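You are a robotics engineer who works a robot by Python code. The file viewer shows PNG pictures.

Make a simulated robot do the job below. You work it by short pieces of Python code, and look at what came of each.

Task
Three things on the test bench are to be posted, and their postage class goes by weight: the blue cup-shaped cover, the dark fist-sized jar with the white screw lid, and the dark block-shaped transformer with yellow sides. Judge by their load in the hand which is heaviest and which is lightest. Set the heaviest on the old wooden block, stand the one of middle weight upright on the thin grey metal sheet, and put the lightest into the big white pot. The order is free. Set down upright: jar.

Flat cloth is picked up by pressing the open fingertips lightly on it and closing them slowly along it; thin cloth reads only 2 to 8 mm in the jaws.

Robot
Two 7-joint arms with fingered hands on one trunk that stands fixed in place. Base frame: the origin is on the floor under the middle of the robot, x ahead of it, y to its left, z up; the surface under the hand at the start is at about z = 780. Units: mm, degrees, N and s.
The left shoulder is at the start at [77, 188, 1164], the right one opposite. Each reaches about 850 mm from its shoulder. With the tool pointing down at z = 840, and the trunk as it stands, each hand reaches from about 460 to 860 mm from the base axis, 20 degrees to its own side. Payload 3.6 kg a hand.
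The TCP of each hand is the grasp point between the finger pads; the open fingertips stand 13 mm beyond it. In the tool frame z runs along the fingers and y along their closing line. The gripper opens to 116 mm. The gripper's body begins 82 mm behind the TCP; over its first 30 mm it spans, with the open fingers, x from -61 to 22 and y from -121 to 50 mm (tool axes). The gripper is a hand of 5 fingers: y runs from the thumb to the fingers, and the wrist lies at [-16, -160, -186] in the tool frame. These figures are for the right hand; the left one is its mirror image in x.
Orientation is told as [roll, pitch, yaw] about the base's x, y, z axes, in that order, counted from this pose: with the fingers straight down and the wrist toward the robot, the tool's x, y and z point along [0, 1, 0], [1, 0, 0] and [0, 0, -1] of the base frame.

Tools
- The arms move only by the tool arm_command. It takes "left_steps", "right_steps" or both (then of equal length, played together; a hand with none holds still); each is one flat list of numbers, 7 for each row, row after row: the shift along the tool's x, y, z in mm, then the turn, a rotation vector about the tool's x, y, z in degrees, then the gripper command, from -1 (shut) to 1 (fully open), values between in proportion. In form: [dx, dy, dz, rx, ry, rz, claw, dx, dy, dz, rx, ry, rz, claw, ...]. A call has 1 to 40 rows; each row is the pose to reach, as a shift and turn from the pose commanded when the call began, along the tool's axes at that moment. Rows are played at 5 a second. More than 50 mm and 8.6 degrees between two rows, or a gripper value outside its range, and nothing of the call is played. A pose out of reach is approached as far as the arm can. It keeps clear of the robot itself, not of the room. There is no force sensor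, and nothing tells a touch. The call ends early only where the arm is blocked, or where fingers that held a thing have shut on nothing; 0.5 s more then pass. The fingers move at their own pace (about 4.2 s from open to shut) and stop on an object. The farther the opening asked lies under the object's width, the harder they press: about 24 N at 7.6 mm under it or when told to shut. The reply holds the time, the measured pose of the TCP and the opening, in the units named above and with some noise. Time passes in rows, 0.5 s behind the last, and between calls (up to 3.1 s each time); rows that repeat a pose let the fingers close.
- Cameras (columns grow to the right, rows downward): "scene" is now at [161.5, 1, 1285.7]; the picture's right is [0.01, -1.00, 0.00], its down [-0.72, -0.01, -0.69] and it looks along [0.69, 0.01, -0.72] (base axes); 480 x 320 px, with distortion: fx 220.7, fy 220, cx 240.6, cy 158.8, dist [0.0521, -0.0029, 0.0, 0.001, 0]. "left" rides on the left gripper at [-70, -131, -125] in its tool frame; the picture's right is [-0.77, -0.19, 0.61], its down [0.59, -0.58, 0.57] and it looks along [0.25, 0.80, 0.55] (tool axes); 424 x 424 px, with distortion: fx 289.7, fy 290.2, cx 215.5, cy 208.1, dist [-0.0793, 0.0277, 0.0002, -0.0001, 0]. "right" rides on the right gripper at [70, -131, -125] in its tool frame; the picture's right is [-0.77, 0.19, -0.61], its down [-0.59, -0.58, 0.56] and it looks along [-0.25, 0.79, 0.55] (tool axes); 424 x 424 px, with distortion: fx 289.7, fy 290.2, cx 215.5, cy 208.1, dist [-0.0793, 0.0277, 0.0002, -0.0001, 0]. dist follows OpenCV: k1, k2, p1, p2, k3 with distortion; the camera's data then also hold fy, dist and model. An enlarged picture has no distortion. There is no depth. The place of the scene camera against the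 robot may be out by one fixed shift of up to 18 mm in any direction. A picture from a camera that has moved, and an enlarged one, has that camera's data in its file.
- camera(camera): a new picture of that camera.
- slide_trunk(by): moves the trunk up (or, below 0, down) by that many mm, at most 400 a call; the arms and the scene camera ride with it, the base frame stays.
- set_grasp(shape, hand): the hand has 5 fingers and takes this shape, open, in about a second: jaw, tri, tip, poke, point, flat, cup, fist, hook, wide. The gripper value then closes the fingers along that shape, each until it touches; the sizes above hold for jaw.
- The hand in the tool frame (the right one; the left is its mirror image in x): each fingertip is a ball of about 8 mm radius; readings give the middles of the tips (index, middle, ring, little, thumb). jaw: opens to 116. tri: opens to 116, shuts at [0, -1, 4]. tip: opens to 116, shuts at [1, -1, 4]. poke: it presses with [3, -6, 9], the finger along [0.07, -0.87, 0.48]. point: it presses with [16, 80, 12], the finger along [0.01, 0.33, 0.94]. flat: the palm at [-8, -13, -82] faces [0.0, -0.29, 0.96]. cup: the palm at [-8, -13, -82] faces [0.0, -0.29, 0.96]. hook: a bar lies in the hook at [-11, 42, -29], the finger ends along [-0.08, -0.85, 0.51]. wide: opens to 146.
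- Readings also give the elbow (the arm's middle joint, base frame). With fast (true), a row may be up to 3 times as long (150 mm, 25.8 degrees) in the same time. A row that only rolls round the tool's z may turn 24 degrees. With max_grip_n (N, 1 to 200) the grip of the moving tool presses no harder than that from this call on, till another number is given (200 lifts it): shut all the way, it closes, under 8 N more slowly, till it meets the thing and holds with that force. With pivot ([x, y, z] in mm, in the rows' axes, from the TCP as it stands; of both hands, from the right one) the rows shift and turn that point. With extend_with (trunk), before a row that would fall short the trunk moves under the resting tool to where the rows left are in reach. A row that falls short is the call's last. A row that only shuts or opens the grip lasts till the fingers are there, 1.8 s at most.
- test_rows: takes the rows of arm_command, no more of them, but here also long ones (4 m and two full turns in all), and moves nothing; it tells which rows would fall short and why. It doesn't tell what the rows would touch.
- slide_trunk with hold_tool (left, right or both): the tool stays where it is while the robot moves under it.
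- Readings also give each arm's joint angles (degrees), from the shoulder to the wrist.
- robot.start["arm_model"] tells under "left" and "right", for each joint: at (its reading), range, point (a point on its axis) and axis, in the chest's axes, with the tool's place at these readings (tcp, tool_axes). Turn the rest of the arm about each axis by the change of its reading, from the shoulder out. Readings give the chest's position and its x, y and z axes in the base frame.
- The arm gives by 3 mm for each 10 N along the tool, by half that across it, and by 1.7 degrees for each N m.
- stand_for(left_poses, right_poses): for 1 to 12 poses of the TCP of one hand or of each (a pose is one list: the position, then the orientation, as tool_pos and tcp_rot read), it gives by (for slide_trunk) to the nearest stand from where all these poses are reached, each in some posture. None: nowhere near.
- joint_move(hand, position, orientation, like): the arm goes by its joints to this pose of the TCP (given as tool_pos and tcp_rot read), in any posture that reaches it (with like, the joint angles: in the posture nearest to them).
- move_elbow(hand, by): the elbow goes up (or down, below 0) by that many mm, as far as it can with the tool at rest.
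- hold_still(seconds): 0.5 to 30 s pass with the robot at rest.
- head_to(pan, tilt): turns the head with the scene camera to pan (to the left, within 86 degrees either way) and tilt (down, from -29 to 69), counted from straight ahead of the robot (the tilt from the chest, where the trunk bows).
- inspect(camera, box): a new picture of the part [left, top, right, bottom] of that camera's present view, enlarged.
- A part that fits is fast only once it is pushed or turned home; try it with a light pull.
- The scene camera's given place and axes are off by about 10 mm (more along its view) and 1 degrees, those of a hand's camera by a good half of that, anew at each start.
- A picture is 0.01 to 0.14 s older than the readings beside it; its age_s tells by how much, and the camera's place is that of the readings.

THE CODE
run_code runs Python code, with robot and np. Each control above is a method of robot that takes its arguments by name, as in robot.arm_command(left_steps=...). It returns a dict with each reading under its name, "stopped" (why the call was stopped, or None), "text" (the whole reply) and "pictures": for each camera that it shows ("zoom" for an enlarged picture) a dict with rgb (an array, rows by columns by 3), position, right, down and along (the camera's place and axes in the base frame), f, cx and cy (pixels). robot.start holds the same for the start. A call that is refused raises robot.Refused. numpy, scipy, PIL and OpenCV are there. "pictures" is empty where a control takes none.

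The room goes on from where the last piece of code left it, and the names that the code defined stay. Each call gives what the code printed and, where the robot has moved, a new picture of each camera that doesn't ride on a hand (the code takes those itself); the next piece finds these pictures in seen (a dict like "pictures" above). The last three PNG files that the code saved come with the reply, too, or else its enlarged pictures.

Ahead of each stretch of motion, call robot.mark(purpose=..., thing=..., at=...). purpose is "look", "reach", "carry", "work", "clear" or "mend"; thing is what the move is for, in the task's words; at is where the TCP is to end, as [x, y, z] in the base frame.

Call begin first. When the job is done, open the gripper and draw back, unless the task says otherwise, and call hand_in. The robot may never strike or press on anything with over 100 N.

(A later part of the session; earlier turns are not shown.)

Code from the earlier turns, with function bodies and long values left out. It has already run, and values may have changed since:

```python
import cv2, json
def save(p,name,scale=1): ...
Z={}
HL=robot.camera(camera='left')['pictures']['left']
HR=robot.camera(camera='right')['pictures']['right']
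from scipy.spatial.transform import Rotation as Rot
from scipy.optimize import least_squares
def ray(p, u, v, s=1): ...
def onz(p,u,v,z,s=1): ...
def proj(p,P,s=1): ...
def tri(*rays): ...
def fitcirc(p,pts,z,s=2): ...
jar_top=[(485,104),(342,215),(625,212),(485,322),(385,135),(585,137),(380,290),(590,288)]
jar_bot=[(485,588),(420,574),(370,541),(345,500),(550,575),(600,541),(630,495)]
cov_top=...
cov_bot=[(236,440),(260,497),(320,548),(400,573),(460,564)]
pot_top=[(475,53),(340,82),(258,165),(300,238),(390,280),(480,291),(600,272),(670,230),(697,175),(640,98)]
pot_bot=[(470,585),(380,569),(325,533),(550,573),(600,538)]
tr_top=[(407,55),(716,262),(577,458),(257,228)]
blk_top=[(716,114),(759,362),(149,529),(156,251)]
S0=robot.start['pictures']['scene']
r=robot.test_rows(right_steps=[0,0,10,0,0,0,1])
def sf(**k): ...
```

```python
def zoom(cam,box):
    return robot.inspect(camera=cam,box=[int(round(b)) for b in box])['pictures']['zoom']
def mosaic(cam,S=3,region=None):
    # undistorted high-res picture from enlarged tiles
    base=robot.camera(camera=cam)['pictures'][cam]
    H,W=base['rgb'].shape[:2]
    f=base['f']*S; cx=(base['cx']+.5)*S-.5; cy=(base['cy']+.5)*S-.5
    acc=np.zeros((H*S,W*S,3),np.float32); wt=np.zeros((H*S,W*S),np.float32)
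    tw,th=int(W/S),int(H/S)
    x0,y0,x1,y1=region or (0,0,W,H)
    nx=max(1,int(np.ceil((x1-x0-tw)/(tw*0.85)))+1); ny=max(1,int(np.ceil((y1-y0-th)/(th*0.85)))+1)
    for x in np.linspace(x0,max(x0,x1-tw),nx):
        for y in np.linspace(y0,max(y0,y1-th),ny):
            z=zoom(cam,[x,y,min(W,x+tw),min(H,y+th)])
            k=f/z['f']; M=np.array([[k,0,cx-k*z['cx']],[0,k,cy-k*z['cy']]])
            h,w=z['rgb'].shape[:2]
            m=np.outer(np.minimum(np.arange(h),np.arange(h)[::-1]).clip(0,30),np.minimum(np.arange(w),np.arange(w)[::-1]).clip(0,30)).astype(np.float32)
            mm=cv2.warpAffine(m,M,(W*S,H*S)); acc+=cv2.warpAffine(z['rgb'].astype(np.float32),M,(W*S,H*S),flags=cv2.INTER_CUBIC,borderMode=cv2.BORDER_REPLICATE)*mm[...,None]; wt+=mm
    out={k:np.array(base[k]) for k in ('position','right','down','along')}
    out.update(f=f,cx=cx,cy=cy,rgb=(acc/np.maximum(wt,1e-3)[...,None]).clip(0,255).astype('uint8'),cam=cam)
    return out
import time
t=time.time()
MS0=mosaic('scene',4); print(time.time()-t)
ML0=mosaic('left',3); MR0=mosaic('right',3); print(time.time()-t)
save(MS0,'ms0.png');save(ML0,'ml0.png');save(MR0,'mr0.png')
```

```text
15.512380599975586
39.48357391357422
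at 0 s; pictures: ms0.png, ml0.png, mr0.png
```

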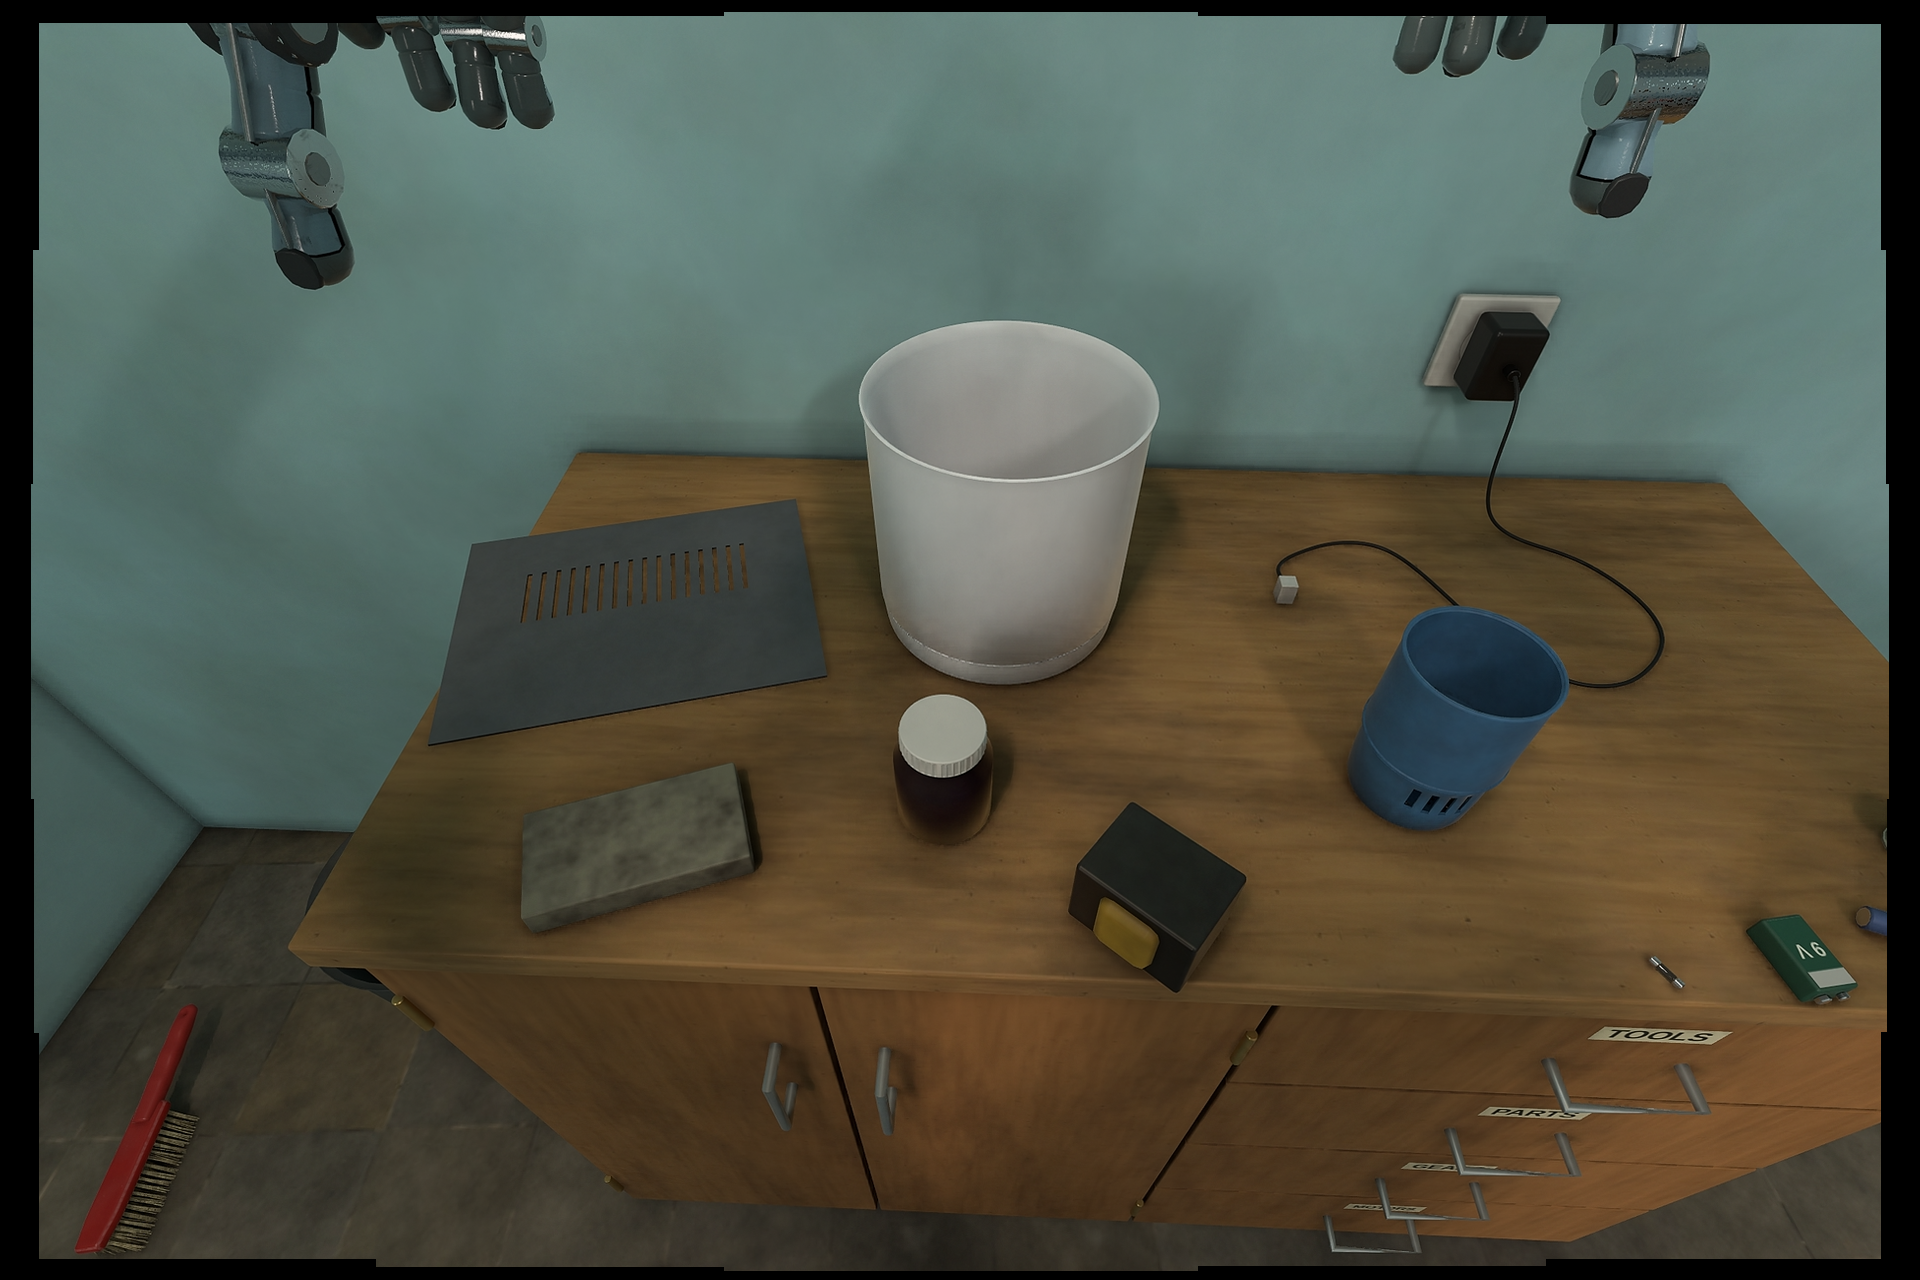

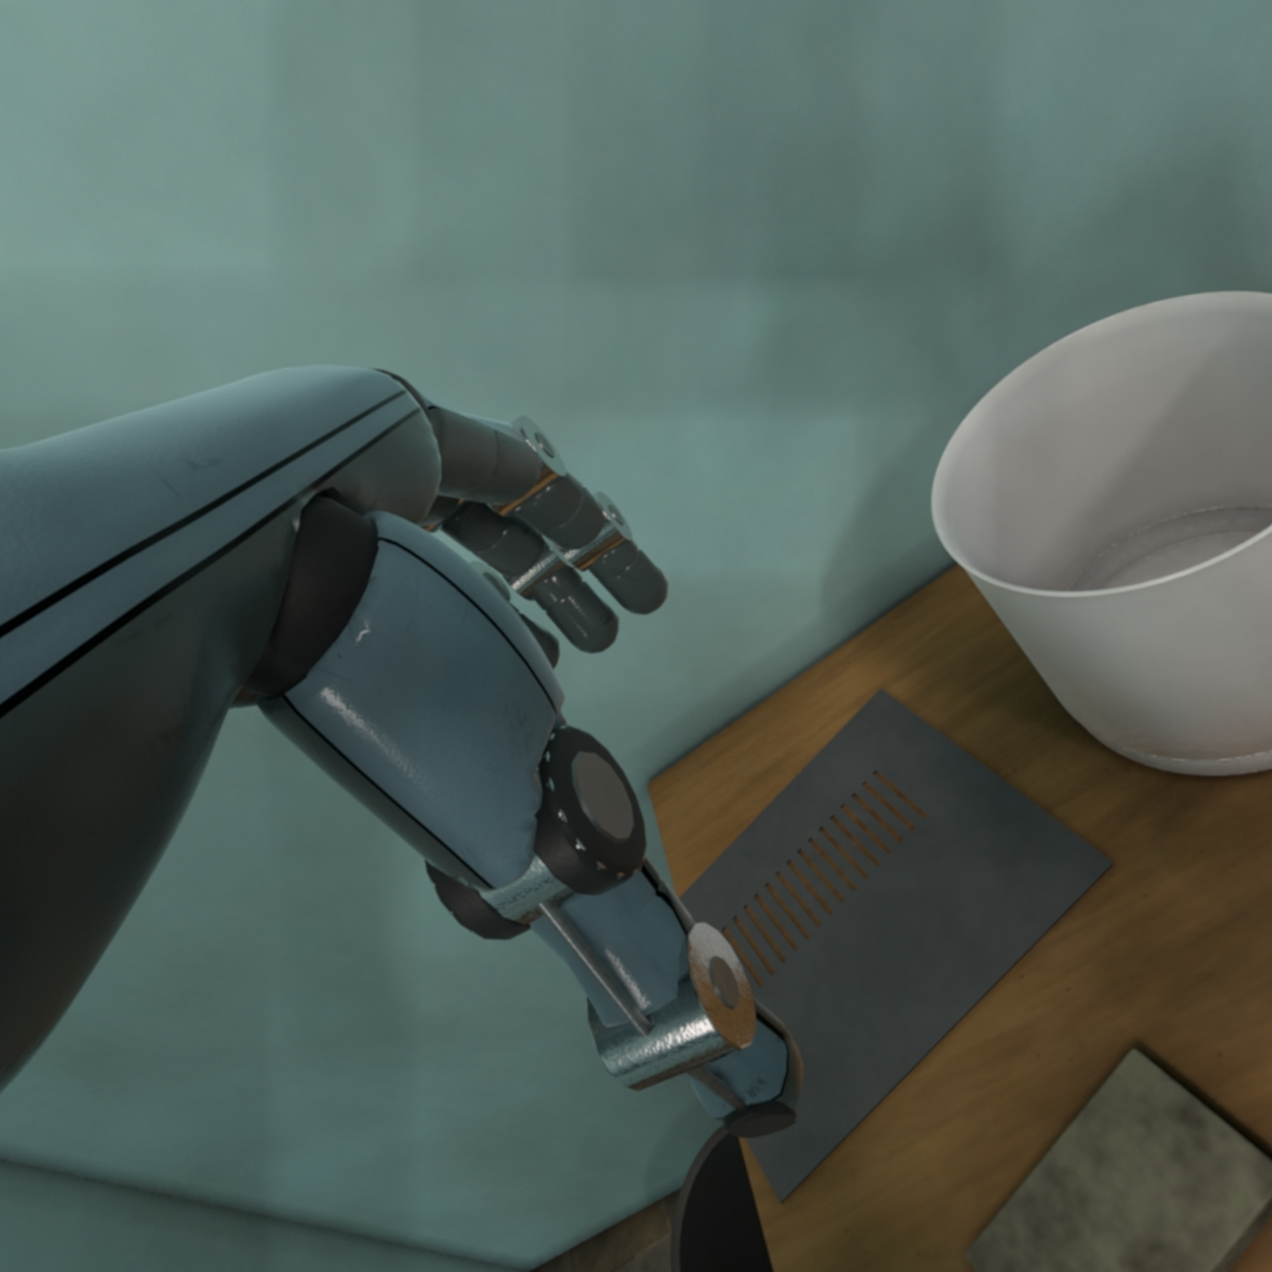

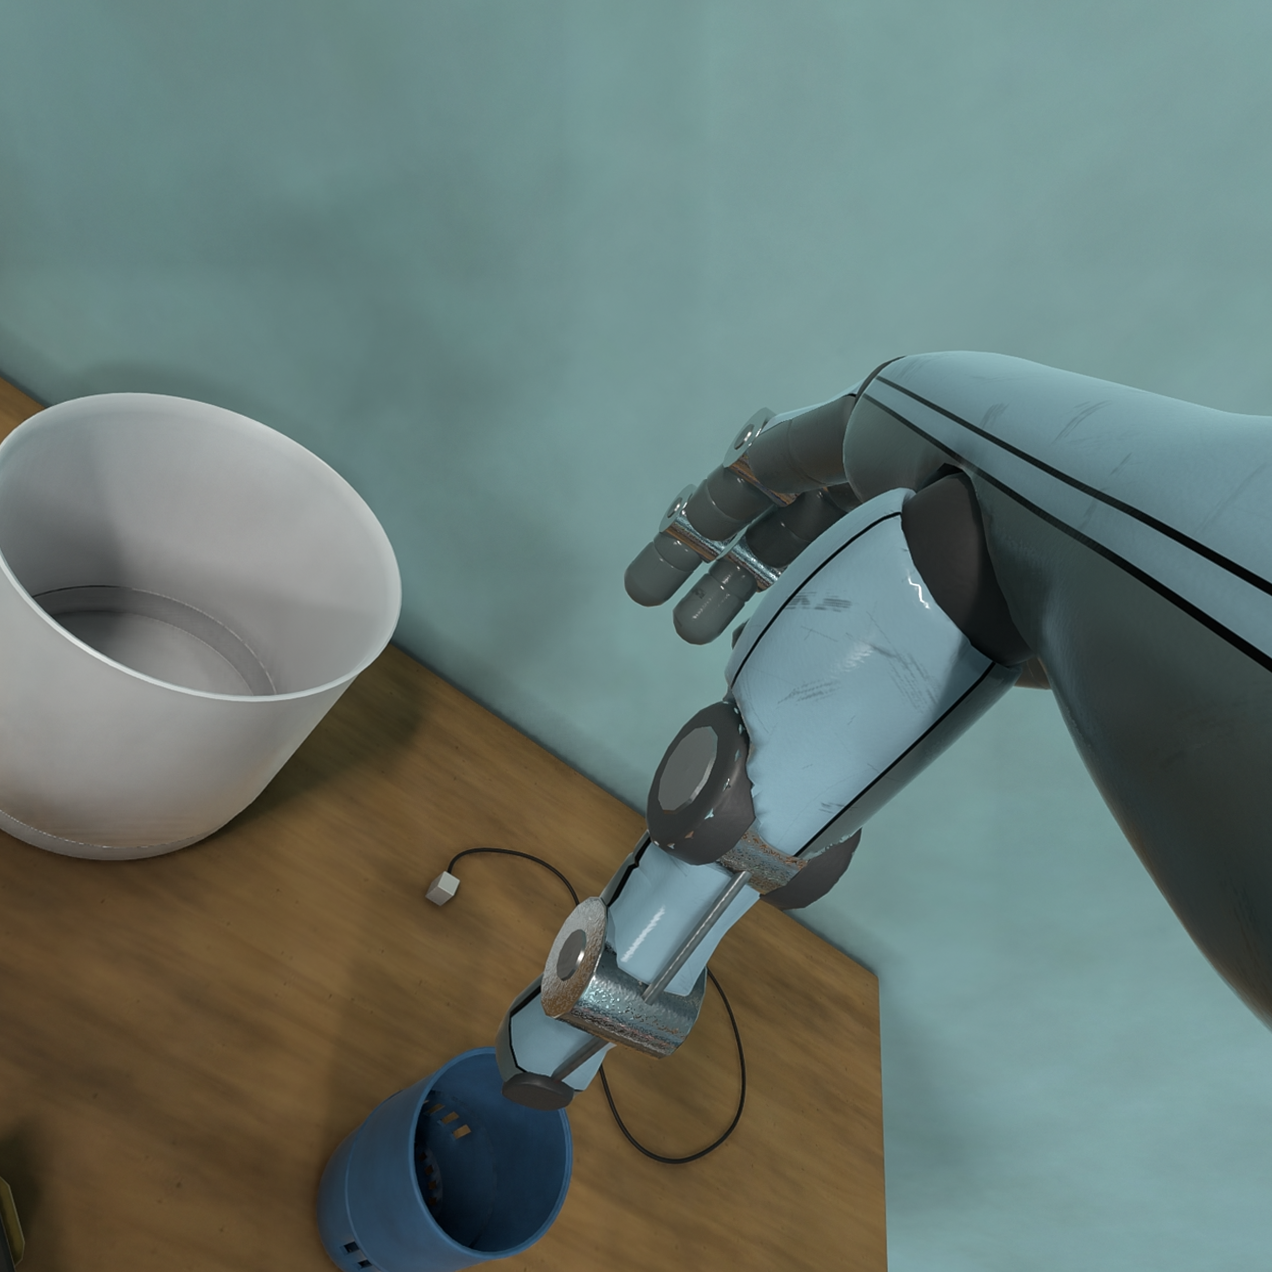

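```python
R0=np.array([[0,1,0],[1,0,0],[0,0,-1.]]).T
def Rm(rpy): return Rot.from_euler('xyz',rpy,degrees=True).as_matrix()@R0
def rpy(R): return Rot.from_matrix(R@R0.T).as_euler('xyz',degrees=True)
def tips(r,h): return np.array(r[h+'_tool_pos'])+np.array(r[h+'_fingertips'])@Rm(r[h+'_tcp_rot']).T
CAL={c:np.zeros(6) for c in ('scene','left','right')}
def cor(p,cam=None,cal=None):
    c=(cal or CAL)[cam or p['cam']]
    A=np.stack([p['right'],p['down'],p['along']],1); U,_,V=np.linalg.svd(A); A=U@V
    B=A@Rot.from_rotvec(np.radians(c[3:])).as_matrix()
    q=dict(p); q.update(position=np.array(p['position'])+A@c[:3],right=B[:,0],down=B[:,1],along=B[:,2]); return q
def pj(p,P):
    d=np.asarray(P)-p['position']; z=d@p['along']
    return np.stack([p['f']*(d@p['right'])/z+p['cx'],p['f']*(d@p['down'])/z+p['cy']],-1)
st=robot.start
TL,TR=tips(st,'left'),tips(st,'right')
V={'S0':MS0,'L0':ML0,'R0':MR0}
known=[('S0',TL[0],(533,106),1.5),('S0',TL[1],(484,106),1.5),('S0',TL[2],(434,89),1.5),('S0',TL[4],(316,255),3),
('S0',TR[0],(1414,53),1.5),('S0',TR[1],(1463,54),1.5),('S0',TR[2],(1519,37),1.5),('S0',TR[4],(1607,185),3),
('L0',TL[0],(642,588),1.5),('L0',TL[1],(594,627),1.5),('L0',TL[4],(757,1090),3),
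('R0',TR[0],(649,581),1.5),('R0',TR[1],(697,620),1.5),('R0',TR[4],(541,1063),3)]
# name: (height over the bench or None, {view:(u,v)})
feat={'shFR':(2,{'S0':(796,499),'L0':(882,689)}),'shNR':(2,{'S0':(827,675),'L0':(1113,863)}),'shNL':(2,{'S0':(428,743),'L0':(782,1201)}),
'tFL':(0,{'S0':(578,452),'L0':(648,782)}),'bFR':(None,{'S0':(734,764),'L0':(1134,1048)}),'bFL':(None,{'S0':(524,815),'L0':(967,1252)}),
'tFR':(0,{'S0':(1726,484),'R0':(878,976)}),'plug':(None,{'S0':(1288,582),'R0':(446,883)})}
def bundle(verbose=True):
    names=list(feat); x0=[*CAL['scene'],*CAL['left'],*CAL['right'],780.]
    for n in names:
        v,uv=next(iter(feat[n][1].items())); x0+=list(onz(cor(V[v]),*uv,790))
    def res(x):
        cal={'scene':x[:6],'left':x[6:12],'right':x[12:18]}
        C={k:cor(v,cal=cal) for k,v in V.items()}
        r=[x[:3]/12,x[3:6]/0.8,x[6:9]/4,x[9:12]/0.5,x[12:15]/4,x[15:18]/0.5,[(x[18]-780)/8]]
        for v,P,uv,s in known:
            r.append((pj(C[v],P)-uv)/C[v]['f']*((P-C[v]['position'])@C[v]['along'])/s)
        for i,n in enumerate(names):
            P=x[19+3*i:22+3*i]; h,obs=feat[n]
            if h is not None: r.append([(P[2]-x[18]-h)/0.7])
            for v,uv in obs.items(): r.append((pj(C[v],P)-uv)/2.0)
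        return np.concatenate(r)
    s=least_squares(res,x0,loss='soft_l1',f_scale=1.5); x=s.x
    sd=np.sqrt(np.diag(np.linalg.pinv(s.jac.T@s.jac)))
    CAL.update(scene=x[:6],left=x[6:12],right=x[12:18])
    PT={n:x[19+3*i:22+3*i] for i,n in enumerate(names)}
    if verbose:
        print(CAL,'bench',x[18],'sd',sd[:19],'rms',np.sqrt(np.mean(s.fun**2)),'max',np.abs(s.fun).max())
        for n in names:
            if not n.startswith('_'): print(n,PT[n])
    return x[18],PT
ZT,PT=bundle()
```

```text
{'scene': array([ -2.41,  -6.67, -11.32,  -0.06,  -0.71,  -1.32]), 'left': array([-3.91,  4.54,  0.88, -0.23, -0.04,  0.21]), 'right': array([ 2.26,  5.71, -0.02, -0.45,  0.28,  0.17])} bench 779.4821089567224 sd [2.9  2.19 1.49 0.33 0.3  0.22 1.75 1.94 2.77 0.36 0.33 0.29 1.72 1.95 3.23 0.38 0.34 0.38 6.53] rms 0.4501506252827128 max 1.6456878575865026
shFR [827.43 183.22 781.49]
shNR [607.94 122.47 781.47]
shNL [530.82 400.38 781.5 ]
tFL [899.02 416.91 779.47]
bFR [511.81 171.34 795.39]
bFL [464.3  298.07 798.41]
tFR [ 895.38 -726.21  779.48]
plug [ 709.23 -251.75  800.64]
at 0 s; pictures: none, as the robot has not moved
```

```python
def survey():
    C={k:cor(v,'scene') for k,v in Z.items()}
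    out={}
    for n,top,bot,dz in (('jar',jar_top,jar_bot,3),('cov',cov_top,cov_bot,5),('pot',pot_top,pot_bot,1)):
        b,_=fitcirc(C[n],bot,ZT+dz)
        zs=np.arange(840,1010,1.); e=[np.linalg.norm(fitcirc(C[n],top,z)[0][:2]-b[:2]) for z in zs]; z=zs[int(np.argmin(e))]
        print(n,'bottom',b,'top z',z,fitcirc(C[n],top,z))
    B=np.array([onz(C['tr'],u,v,ZT,2) for u,v in [(526,573),(232,351)]])
    zs=np.arange(810,870,.5); e=[np.linalg.norm(np.array([onz(C['tr'],u,v,z,2) for u,v in tr_top[2:]])[:,:2]-B[:,:2]) for z in zs]; z=zs[int(np.argmin(e))]
    P=np.array([onz(C['tr'],u,v,z,2) for u,v in tr_top]); d=P[0]-P[1]+P[3]-P[2]
    print('tr',P.mean(0),[np.linalg.norm(P[i]-P[i-1]).round(1) for i in range(4)],np.degrees(np.arctan2(d[1],d[0])))
    B=np.array([onz(C['blk'],u,v,ZT,2) for u,v in [(772,402),(182,568)]])
    zs=np.arange(780,830,.5); e=[np.linalg.norm(np.array([onz(C['blk'],u,v,z,2) for u,v in blk_top[1:3]])[:,:2]-B[:,:2]) for z in zs]; z=zs[int(np.argmin(e))]
    P=np.array([onz(C['blk'],u,v,z,2) for u,v in blk_top]); d=P[3]-P[0]+P[2]-P[1]
    print('blk',P.mean(0),[np.linalg.norm(P[i]-P[i-1]).round(1) for i in range(4)],np.degrees(np.arctan2(d[1],d[0])))
    P=np.array([onz(C['sheet'],u,v,ZT+2,2) for u,v in [(817,75),(879,428),(82,566),(170,165)]]); print('sheet',P,P.mean(0))
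survey()
from scipy.spatial.transform import Slerp
from scipy.interpolate import PchipInterpolator
CMD={'left':[np.array([463.,188.,1200.]),Rm([0,0,0]),1.0],'right':[np.array([482.2,-159.7,1218.1]),Rm([0,0,0]),1.0]}
def path(h,wps,n=None,step=32,rstep=6,grip=None,ease=True):
    # wps: list of [x,y,z,roll,pitch,yaw]; smooth curve from the commanded pose through them
    W=np.array([[*CMD[h][0],*rpy(CMD[h][1])]]+[list(w) for w in wps],float)
    d=np.maximum(np.linalg.norm(np.diff(W[:,:3],axis=0),axis=1)/step,np.linalg.norm(np.diff(W[:,3:],axis=0),axis=1)/rstep)+1e-6
    s=np.r_[0,np.cumsum(d)]; f=PchipInterpolator(s,W)
    n=n or max(2,int(np.ceil(s[-1]))+1)
    t=np.arange(1,n+1)/n
    u=t-0.55*np.sin(2*np.pi*t)/(2*np.pi)*0.7 if ease else t
    g0=CMD[h][2]; g1=g0 if grip is None else grip
    return [(w[:3],Rm(w[3:]),g0+(g1-g0)*min(1,tt*1.5)) for w,tt in zip(f(u*s[-1]),t)]
def rows(h,poses):
    p0,Q0,_=CMD[h]; out=[]
    for p,Q,g in poses:
        out+=[*(Q0.T@(p-p0)),*np.degrees(Rot.from_matrix(Q0.T@Q).as_rotvec()),g]
    return [round(float(v),4) for v in out]
LOG=[]
def report(r,hs=('left','right')):
    LOG.append((r,{h:[np.array(CMD[h][0]),np.array(CMD[h][1]),CMD[h][2]] for h in CMD}))
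    print('t',r['clock'],'stopped',r['stopped'],'chest',r['chest position'],r['chest axes'][0])
    for h in hs:
        e=np.array(r[h+'_tool_pos'])-CMD[h][0]; er=np.degrees(Rot.from_matrix(CMD[h][1].T@Rm(r[h+'_tcp_rot'])).as_rotvec())
        print(' ',h,r[h+'_tool_pos'],r[h+'_tcp_rot'],'err',e,er,'w',r[h+'_gripper_width'],'q',r[h+'_joint angles'],'elbow',r[h+'_elbow'])
def test(**P):
    r=robot.test_rows(**{h+'_steps':rows(h,p) for h,p in P.items()}); print({h:len(p) for h,p in P.items()},r['text'])
def go(extra={},**P):
    global last
    r=robot.arm_command(**{h+'_steps':rows(h,p) for h,p in P.items()},**extra)
    for h,p in P.items(): CMD[h]=[np.array(p[-1][0]),np.array(p[-1][1]),p[-1][2]]
    last=r; report(r,tuple(P))
    if r['stopped']: print(r['text'])
    return r
test(right=path('right',[[412,-101,930,0,0,50]]))
test(right=path('right',[[412,-101,930,0,0,50],[412,-101,805,0,0,50],[412,-101,900,0,0,50],[450,220,900,0,0,95],[450,220,825,0,0,95]]))
test(left=path('left',[[488,26,960,0,0,-40],[488,26,830,0,0,-40],[488,26,900,0,0,-40],[650,260,900,0,0,0],[650,260,830,0,0,0]]))
```

```text
jar bottom [493.72  25.34  31.84] top z 868.0 (array([493.41,  25.11,  26.9 ]), np.float64(0.6721363842005559))
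cov bottom [ 522.1  -296.09   38.  ] top z 912.0 (array([ 522.33, -296.08,   45.93]), np.float64(0.3502705273142297))
pot bottom [701.03 -10.77  96.59] top z 976.0 (array([701.77, -10.76, 102.86]), np.float64(3.1583672665612426))
tr [ 417.39 -105.32  837.  ] [np.float64(58.4), np.float64(78.7), np.float64(57.5), np.float64(78.7)] 51.19720080337191
blk [451.72 221.82 799.  ] [np.float64(135.8), np.float64(74.9), np.float64(135.9), np.float64(75.7)] 109.94372017652721
sheet [[828.46 183.26 781.48]
 [607.43 122.09 781.48]
 [529.75 400.05 781.48]
 [750.46 461.67 781.48]] [679.03 291.77 781.48]
{'right': 11} every row is in reach
right fingertips at the last pose, as now bent (base frame): [[447.0, -45.0, 925.0], [462.0, -57.0, 925.0], [476.0, -68.0, 930.0], [488.0, -79.0, 950.0], [369.0, -152.0, 926.0]]
{'right': 30} every row is in reach
right fingertips at the last pose, as now bent (base frame): [[435.0, 285.0, 820.0], [454.0, 287.0, 820.0], [472.0, 288.0, 825.0], [488.0, 290.0, 845.0], [456.0, 153.0, 821.0]]
{'left': 28} every row is in reach
left fingertips at the last pose, as now bent (base frame): [[714.0, 251.0, 825.0], [714.0, 270.0, 825.0], [714.0, 288.0, 830.0], [714.0, 304.0, 850.0], [581.0, 260.0, 826.0]]
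at 0 s; pictures: scene
```

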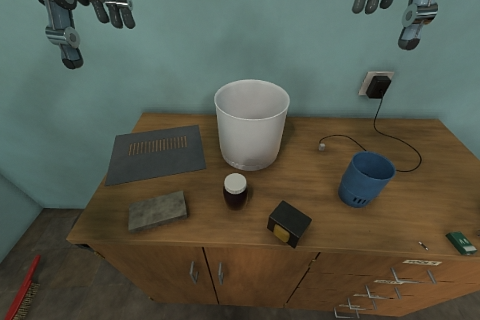

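```python
HC=[522,-291,948,0,0,0]
P=path('right',[[516,-280,1020,0,0,0],HC])
test(right=P)
robot.mark(purpose='reach',thing='blue cup-shaped cover',at=[522,-291,888])
r=go(right=P)
print(r['text'])
```

```text
{'right': 11} every row is in reach
right fingertips at the last pose, as now bent (base frame): [[588.0, -282.0, 943.0], [588.0, -301.0, 943.0], [588.0, -319.0, 948.0], [588.0, -335.0, 968.0], [455.0, -291.0, 944.0]]
t 2.8 stopped None chest [35.2, 0.2, 1154.0] [0.9931, 0.0, -0.1176]
  right [521.3, -291.1, 946.9] [0.0, 0.1, -0.1] err [-0.7 -0.1 -1.1] [0.1 0.  0.1] w 116.0 q [21.8, 78.7, -12.1, 127.1, 47.1, -65.1, 51.2] elbow [142.0, -490.0, 1098.9]
clock: 2.8
left_tool_pos: [463.0, 187.7, 1200.0]
left_tcp_rot: [-0.1, 0.0, 0.0]
left_gripper_width: 115.7
left_shape: jaw
left_fingertips: [[-8.4, 66.8, 4.8], [10.1, 65.8, 4.9], [27.5, 66.1, 0.2], [44.1, 66.4, -19.1], [0.2, -67.2, 3.3]]
left_joint angles: [77.2, 68.2, -11.5, 128.0, 74.9, -114.9, 60.7]
left_elbow: [286.8, 421.9, 1196.0]
right_tool_pos: [521.3, -291.1, 946.9]
right_tcp_rot: [0.0, 0.1, -0.1]
right_gripper_width: 116.0
right_shape: jaw
right_fingertips: [[9.1, 65.4, 5.4], [-9.4, 65.9, 5.0], [-28.6, 65.7, 0.4], [-43.9, 65.7, -20.3], [0.4, -66.7, 4.0]]
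right_joint angles: [21.8, 78.7, -12.1, 127.1, 47.1, -65.1, 51.2]
right_elbow: [142.0, -490.0, 1098.9]
right joints allow a turn about the tool's z of: [150.0, -110.0]
trunk travel left (down, up): [-347.0, 416.0]
chest position: [35.2, 0.2, 1154.0]
chest axes: [[0.9931, 0.0, -0.1176], [0.0, 1.0, 0.0], [0.1176, 0.0, 0.9931]]
head pan, tilt: [0.6, 46.1]
at 3 s; pictures: scene
```

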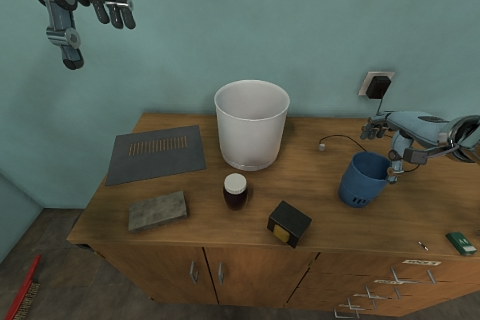

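```python
def still(h,n=3):
    global last
    out=[]
    for i in range(n):
        last=robot.hold_still(seconds=0.5); report(last,(h,)); out.append(last)
    return out
REF={}; REF['cov']=still('right',3)
MR1=mosaic('right',3); MS1=mosaic('scene',4)
ZH_cov0=zoom('scene',[355,100,445,190]); ZH_cov0['cam']='scene'
save(MR1,'mr1.png'); save(MS1,'ms1.png'); save(ZH_cov0,'zh.png',2)
```

```text
t 3.3 stopped None chest [35.3, 0.1, 1154.0] [0.993, 0.0, -0.1177]
  right [521.3, -291.1, 947.3] [0.0, 0.0, -0.1] err [-0.7 -0.1 -0.7] [0.  0.  0.1] w 116.0 q [21.8, 78.8, -12.1, 127.1, 47.1, -65.1, 51.2] elbow [139.9, -488.3, 1101.1]
t 3.8 stopped None chest [35.3, 0.1, 1154.0] [0.993, 0.0, -0.1177]
  right [521.3, -291.2, 947.3] [0.0, 0.0, -0.1] err [-0.7 -0.2 -0.7] [0.  0.  0.1] w 116.0 q [21.8, 78.8, -12.1, 127.1, 47.1, -65.1, 51.2] elbow [139.9, -488.3, 1101.1]
t 4.3 stopped None chest [35.3, 0.1, 1154.0] [0.993, 0.0, -0.1177]
  right [521.3, -291.2, 947.3] [0.0, 0.0, -0.1] err [-0.7 -0.2 -0.7] [0.  0.  0.1] w 116.0 q [21.8, 78.8, -12.1, 127.1, 47.1, -65.1, 51.2] elbow [139.9, -488.3, 1101.1]
at 4 s; pictures: scene, mr1.png, ms1.png, zh.png
```

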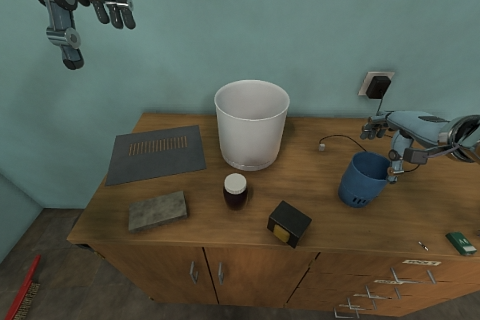

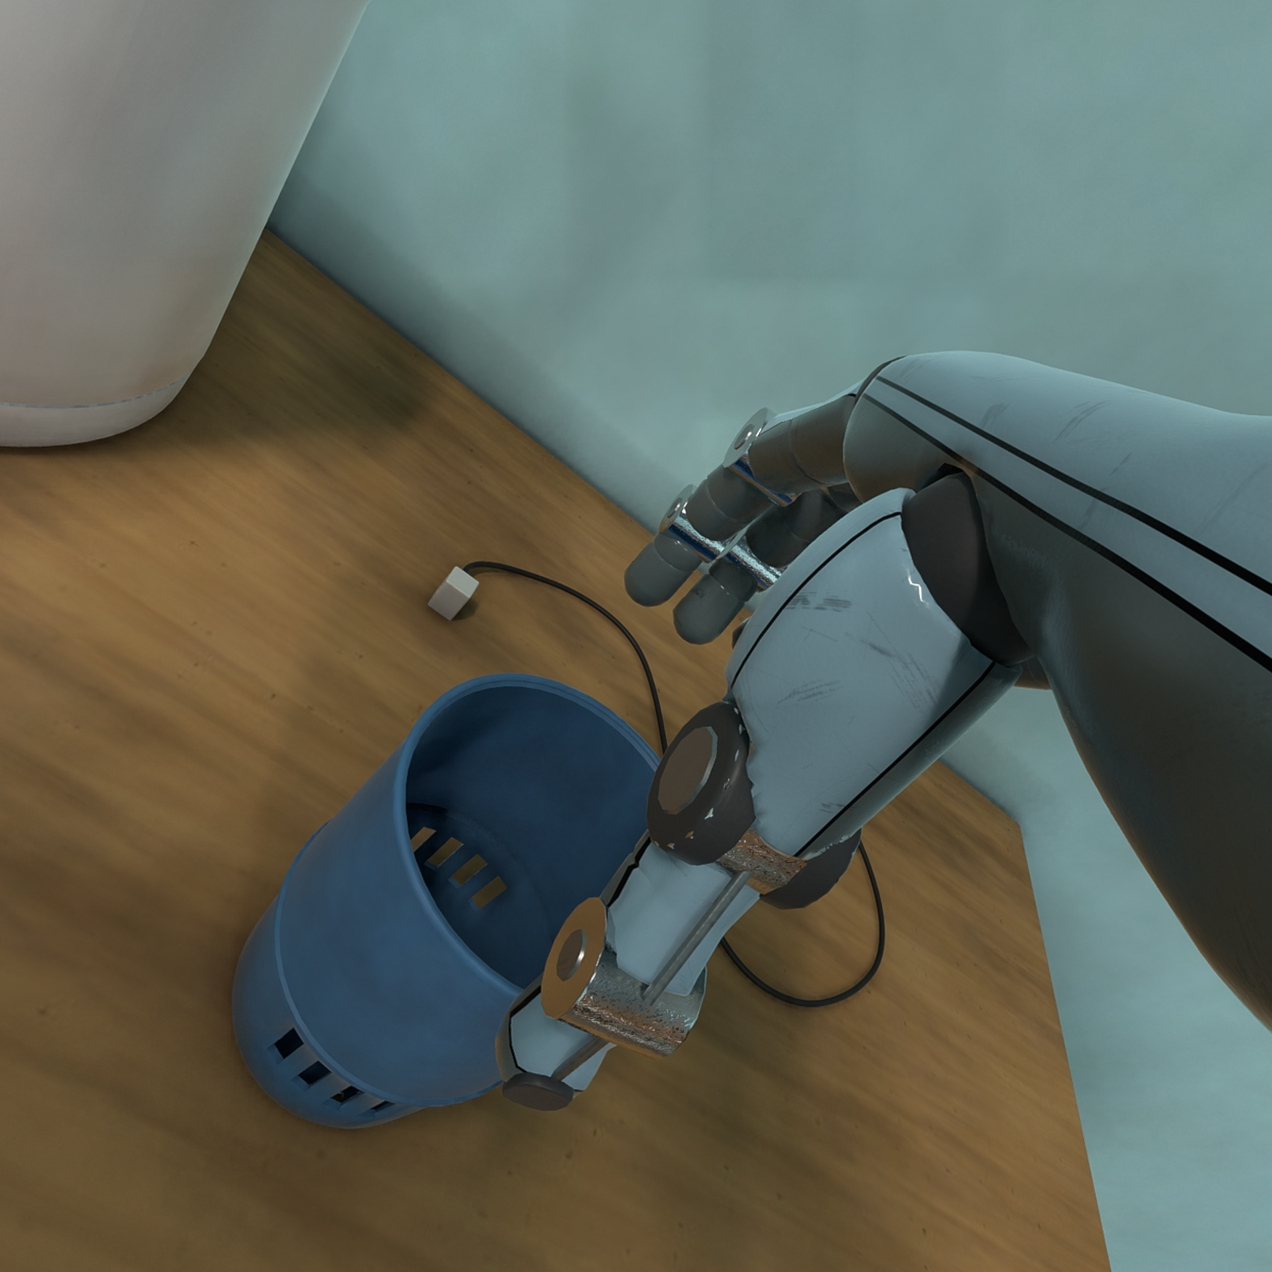

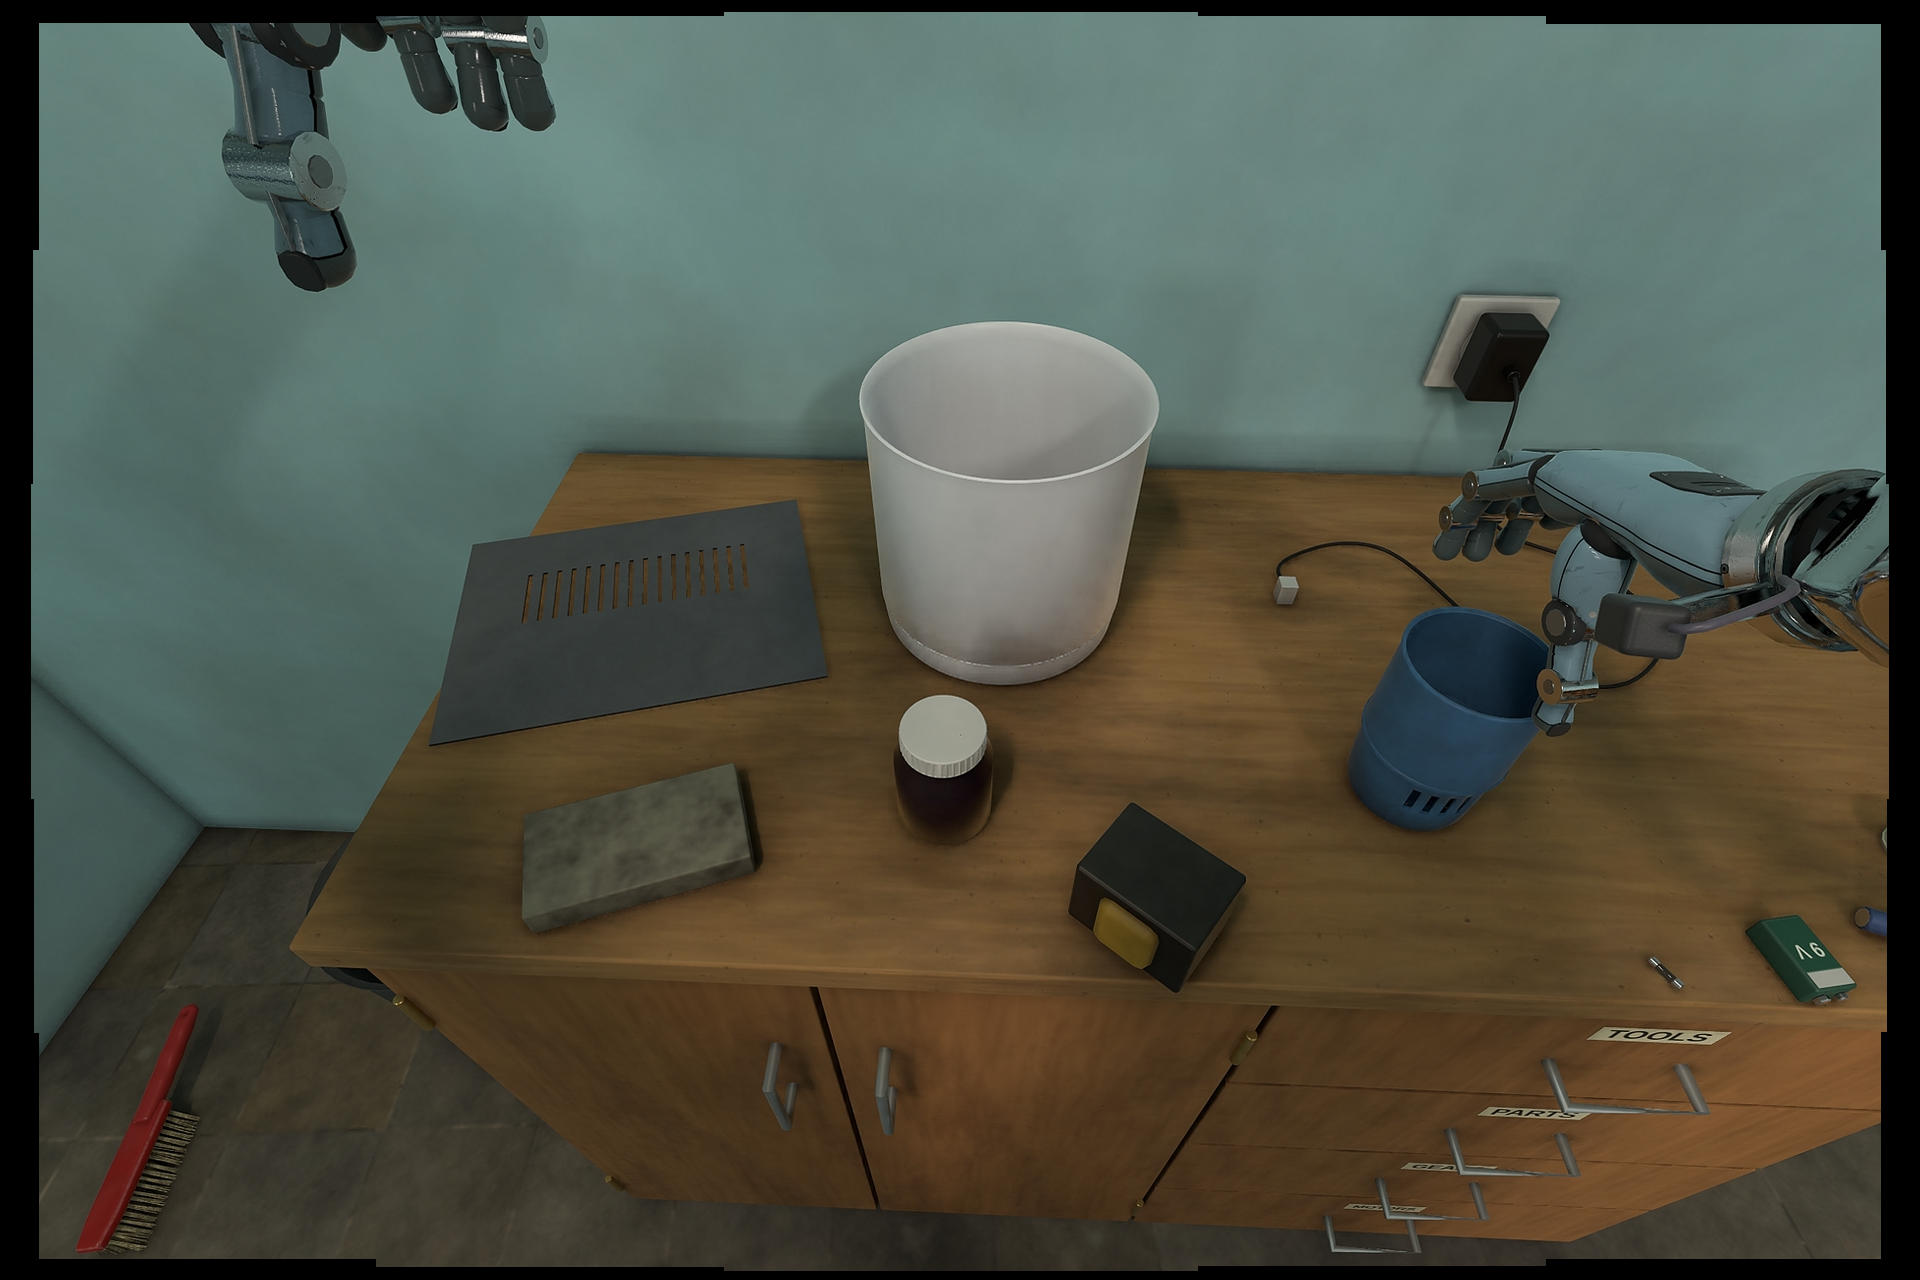

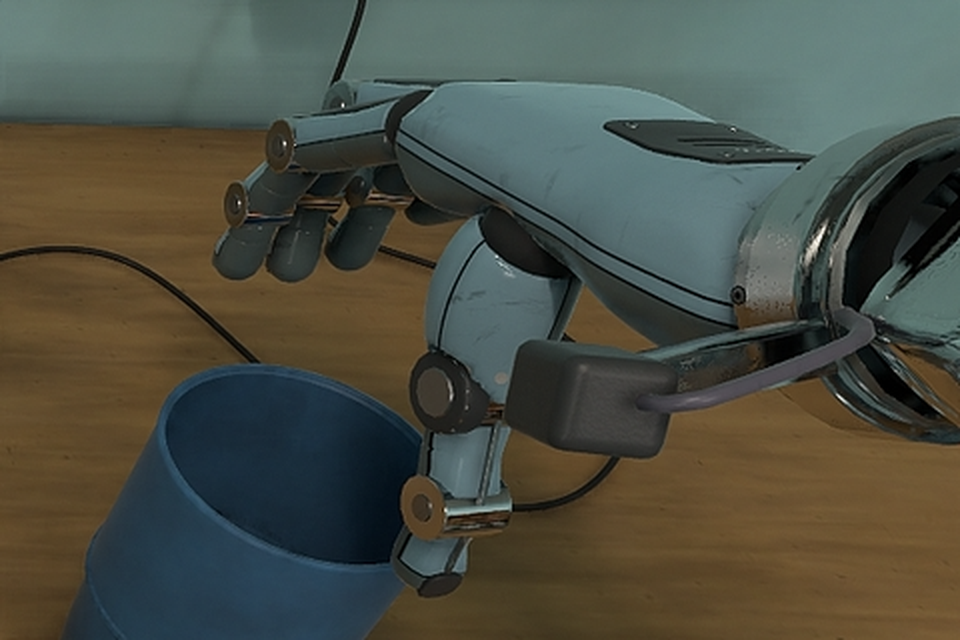

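```python
V.update(R1=MR1,S1=MS1)
T=tips(last,'right')
known+=[('S1',T[0],(1446,547),1.5),('S1',T[1],(1475,548),1.5),('S1',T[2],(1507,542),1.5),('S1',T[4],(1552,719),3)]
feat['tFR'][1]['R1']=(1019,824); feat['plug'][1]['R1']=(462,582)
def ortho(p,z,xr,yr,res=1.):
    xs=np.arange(xr[1],xr[0],-res); ys=np.arange(yr[1],yr[0],-res)
    G=np.stack([*np.meshgrid(xs,ys,indexing='ij'),np.full((len(xs),len(ys)),z)],-1)
    uv=pj(p,G).astype(np.float32); uv[(G-p['position'])@p['along']<10]=-99
    return cv2.remap(p['rgb'],uv[...,0],uv[...,1],cv2.INTER_LINEAR),G
def hp(im):
    g=np.log(im.astype(np.float32).mean(2)+5); return cv2.GaussianBlur(g,(0,0),1.0)-cv2.GaussianBlur(g,(0,0),5)
def wood(im):
    im=cv2.GaussianBlur(im,(0,0),1).astype(float); return (im[...,0]>im[...,2]*1.5)&(im[...,0]>45)&(im[...,0]>im[...,1]*1.08)
def automatch(a,b,xr=(380,880),yr=(-700,400),w=24,sr=14,thr=0.6):
    A,G=ortho(cor(V[a]),ZT,xr,yr); B,_=ortho(cor(V[b]),ZT,xr,yr)
    ma,mb=wood(A),wood(B); ga,gb=hp(A),hp(B); n=0; D=[]
    for k in [k for k in feat if k.startswith(f'_{a}{b}')]: del feat[k]
    for i in range(w+sr,A.shape[0]-w-sr,24):
        for j in range(w+sr,A.shape[1]-w-sr,30):
            e=w+6
            if ma[i-e:i+e,j-e:j+e].mean()<0.995 or mb[i-e:i+e,j-e:j+e].mean()<0.995: continue
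            c=cv2.matchTemplate(gb[i-w-sr:i+w+sr+1,j-w-sr:j+w+sr+1],ga[i-w:i+w+1,j-w:j+w+1],cv2.TM_CCOEFF_NORMED)
            y,x=np.unravel_index(c.argmax(),c.shape)
            if c.max()<thr or min(y,x)==0 or max(y,x)==2*sr: continue
            sp=lambda l,m,r:0.5*(l-r)/(l-2*m+r)
            di=y-sr+sp(*c[y-1:y+2,x]); dj=x-sr+sp(*c[y,x-1:x+2])
            feat[f'_{a}{b}{n}']=(0,{a:tuple(pj(cor(V[a]),G[i,j])),b:tuple(pj(cor(V[b]),G[i,j]-[di,dj,0]))}); n+=1; D.append([di,dj])
    print(a,b,n,np.mean(D,0) if n else '',np.std(D,0) if n else '')
ZT,PT=bundle()
automatch('S0','R1'); automatch('S0','R0'); automatch('S0','L0')
ZT,PT=bundle()
survey()
rim=[(515,990),(470,953),(430,897),(400,830),(394,780),(412,728),(450,690),(510,674),(570,686),(620,716),(658,755)]
for z in (900,905,910,915,920): print(z,fitcirc(cor(MR1),rim,z,1),fitcirc(cor(Z['cov'],'scene'),cov_top,z))
```

```text
{'scene': array([ -1.94,  -6.94, -11.74,  -0.17,  -0.83,  -1.23]), 'left': array([-3.72,  4.24,  0.81, -0.31, -0.1 ,  0.36]), 'right': array([ 2.24,  5.88, -1.14, -0.47,  0.24,  0.39])} bench 778.1581068114416 sd [2.3  2.   1.13 0.27 0.22 0.18 1.61 1.9  2.7  0.35 0.27 0.26 1.56 1.62 3.17 0.26 0.28 0.32 4.68] rms 0.5134934829891039 max 1.534897022547362
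shFR [827.72 184.66 780.16]
shNR [607.92 123.78 780.14]
shNL [531.   402.81 780.19]
tFL [900.03 419.17 778.15]
bFR [511.62 172.71 794.36]
bFL [464.01 299.73 797.72]
tFR [ 893.15 -723.02  778.14]
plug [ 708.73 -250.95  800.17]
S0 R1 68 [-0.92 -0.14] [0.87 0.31]
S0 R0 88 [0.9  1.74] [0.81 0.52]
S0 L0 10 [-0.25 -0.65] [0.05 0.18]
{'scene': array([ -1.05,  -7.1 , -11.47,  -0.15,  -0.94,  -1.26]), 'left': array([-3.74,  3.98, -0.19, -0.37, -0.08,  0.3 ]), 'right': array([ 3.25,  8.48, -5.01, -0.04,  0.05,  0.54])} bench 781.0902507105137 sd [1.87 1.18 0.97 0.15 0.17 0.16 1.46 1.75 2.06 0.28 0.2  0.2  1.04 0.91 1.7  0.1  0.17 0.16 1.77] rms 0.20688083426725193 max 2.1199199267286843
shFR [824.23 184.14 783.1 ]
shNR [605.65 123.26 783.08]
shNL [528.78 400.88 783.13]
tFL [895.88 417.61 781.09]
bFR [509.56 171.77 797.72]
bFL [462.08 298.02 801.06]
tFR [ 890.43 -717.01  781.02]
plug [ 708.96 -249.3   800.15]
jar bottom [491.97  26.37  31.75] top z 869.0 (array([492.03,  25.89,  26.82]), np.float64(0.6861544217438968))
cov bottom [ 520.13 -293.36   37.84] top z 913.0 (array([ 520.35, -293.58,   45.56]), np.float64(0.29365261961312683))
pot bottom [698.36  -9.34  96.26] top z 977.0 (array([698.83,  -9.8 , 102.22]), np.float64(2.804347070913309))
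tr [ 415.98 -104.08  838.5 ] [np.float64(58.0), np.float64(78.4), np.float64(57.1), np.float64(78.4)] 51.25427002765218
blk [450.18 222.5  800.5 ] [np.float64(135.7), np.float64(74.7), np.float64(135.8), np.float64(75.6)] 109.90039359363695
sheet [[825.27 184.48 783.09]
 [605.21 123.1  783.09]
 [528.02 400.95 783.09]
 [748.25 462.82 783.09]] [676.69 292.84 783.09]
900 (array([ 533.64, -299.78,   48.46]), np.float64(1.164270566280372)) (array([ 532.54, -303.54,   47.09]), np.float64(0.3035452875678999))
905 (array([ 529.29, -297.7 ,   47.06]), np.float64(1.1307516501138721)) (array([ 527.85, -299.71,   46.5 ]), np.float64(0.2997404150689036))
910 (array([ 524.94, -295.62,   45.67]), np.float64(1.0972327344122448)) (array([ 523.17, -295.88,   45.91]), np.float64(0.2959355428569381))
915 (array([ 520.59, -293.54,   44.27]), np.float64(1.063713817840629)) (array([ 518.48, -292.05,   45.32]), np.float64(0.2921306706130906))
920 (array([ 516.25, -291.46,   42.88]), np.float64(1.030194901586583)) (array([ 513.79, -288.22,   44.73]), np.float64(0.2883257984240757))
at 4 s; pictures: none, as the robot has not moved
```

```python
G=[522,-289,891,0,0,0]
robot.mark(purpose='reach',thing='blue cup-shaped cover',at=G[:3])
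P=path('right',[G],n=5)
P.append((P[-1][0],P[-1][1],-1.0))
r=go(right=P,extra=dict(max_grip_n=15))
print(r['right_fingertips'])
p=robot.camera(camera='right')['pictures']['right']; save(p,'hr.png',2)
save(zoom('scene',[330,115,450,215]),'zh.png',2)
```

```text
t 7.2 stopped None chest [35.2, 0.2, 1154.0] [0.9931, 0.0, -0.1176]
  right [521.9, -289.9, 891.2] [0.0, -0.1, -0.1] err [-0.1 -0.9  0.2] [-0.1 -0.   0.1] w 93.9 q [17.8, 72.9, -16.5, 124.9, 37.4, -61.2, 51.4] elbow [134.0, -482.3, 1060.8]
[[9.1, 52.1, 5.4], [-9.4, 55.4, 3.4], [-28.0, 52.0, -0.1], [-43.6, 50.1, -15.7], [0.2, -54.3, 5.8]]
at 7 s; pictures: scene, hr.png, zh.png
```

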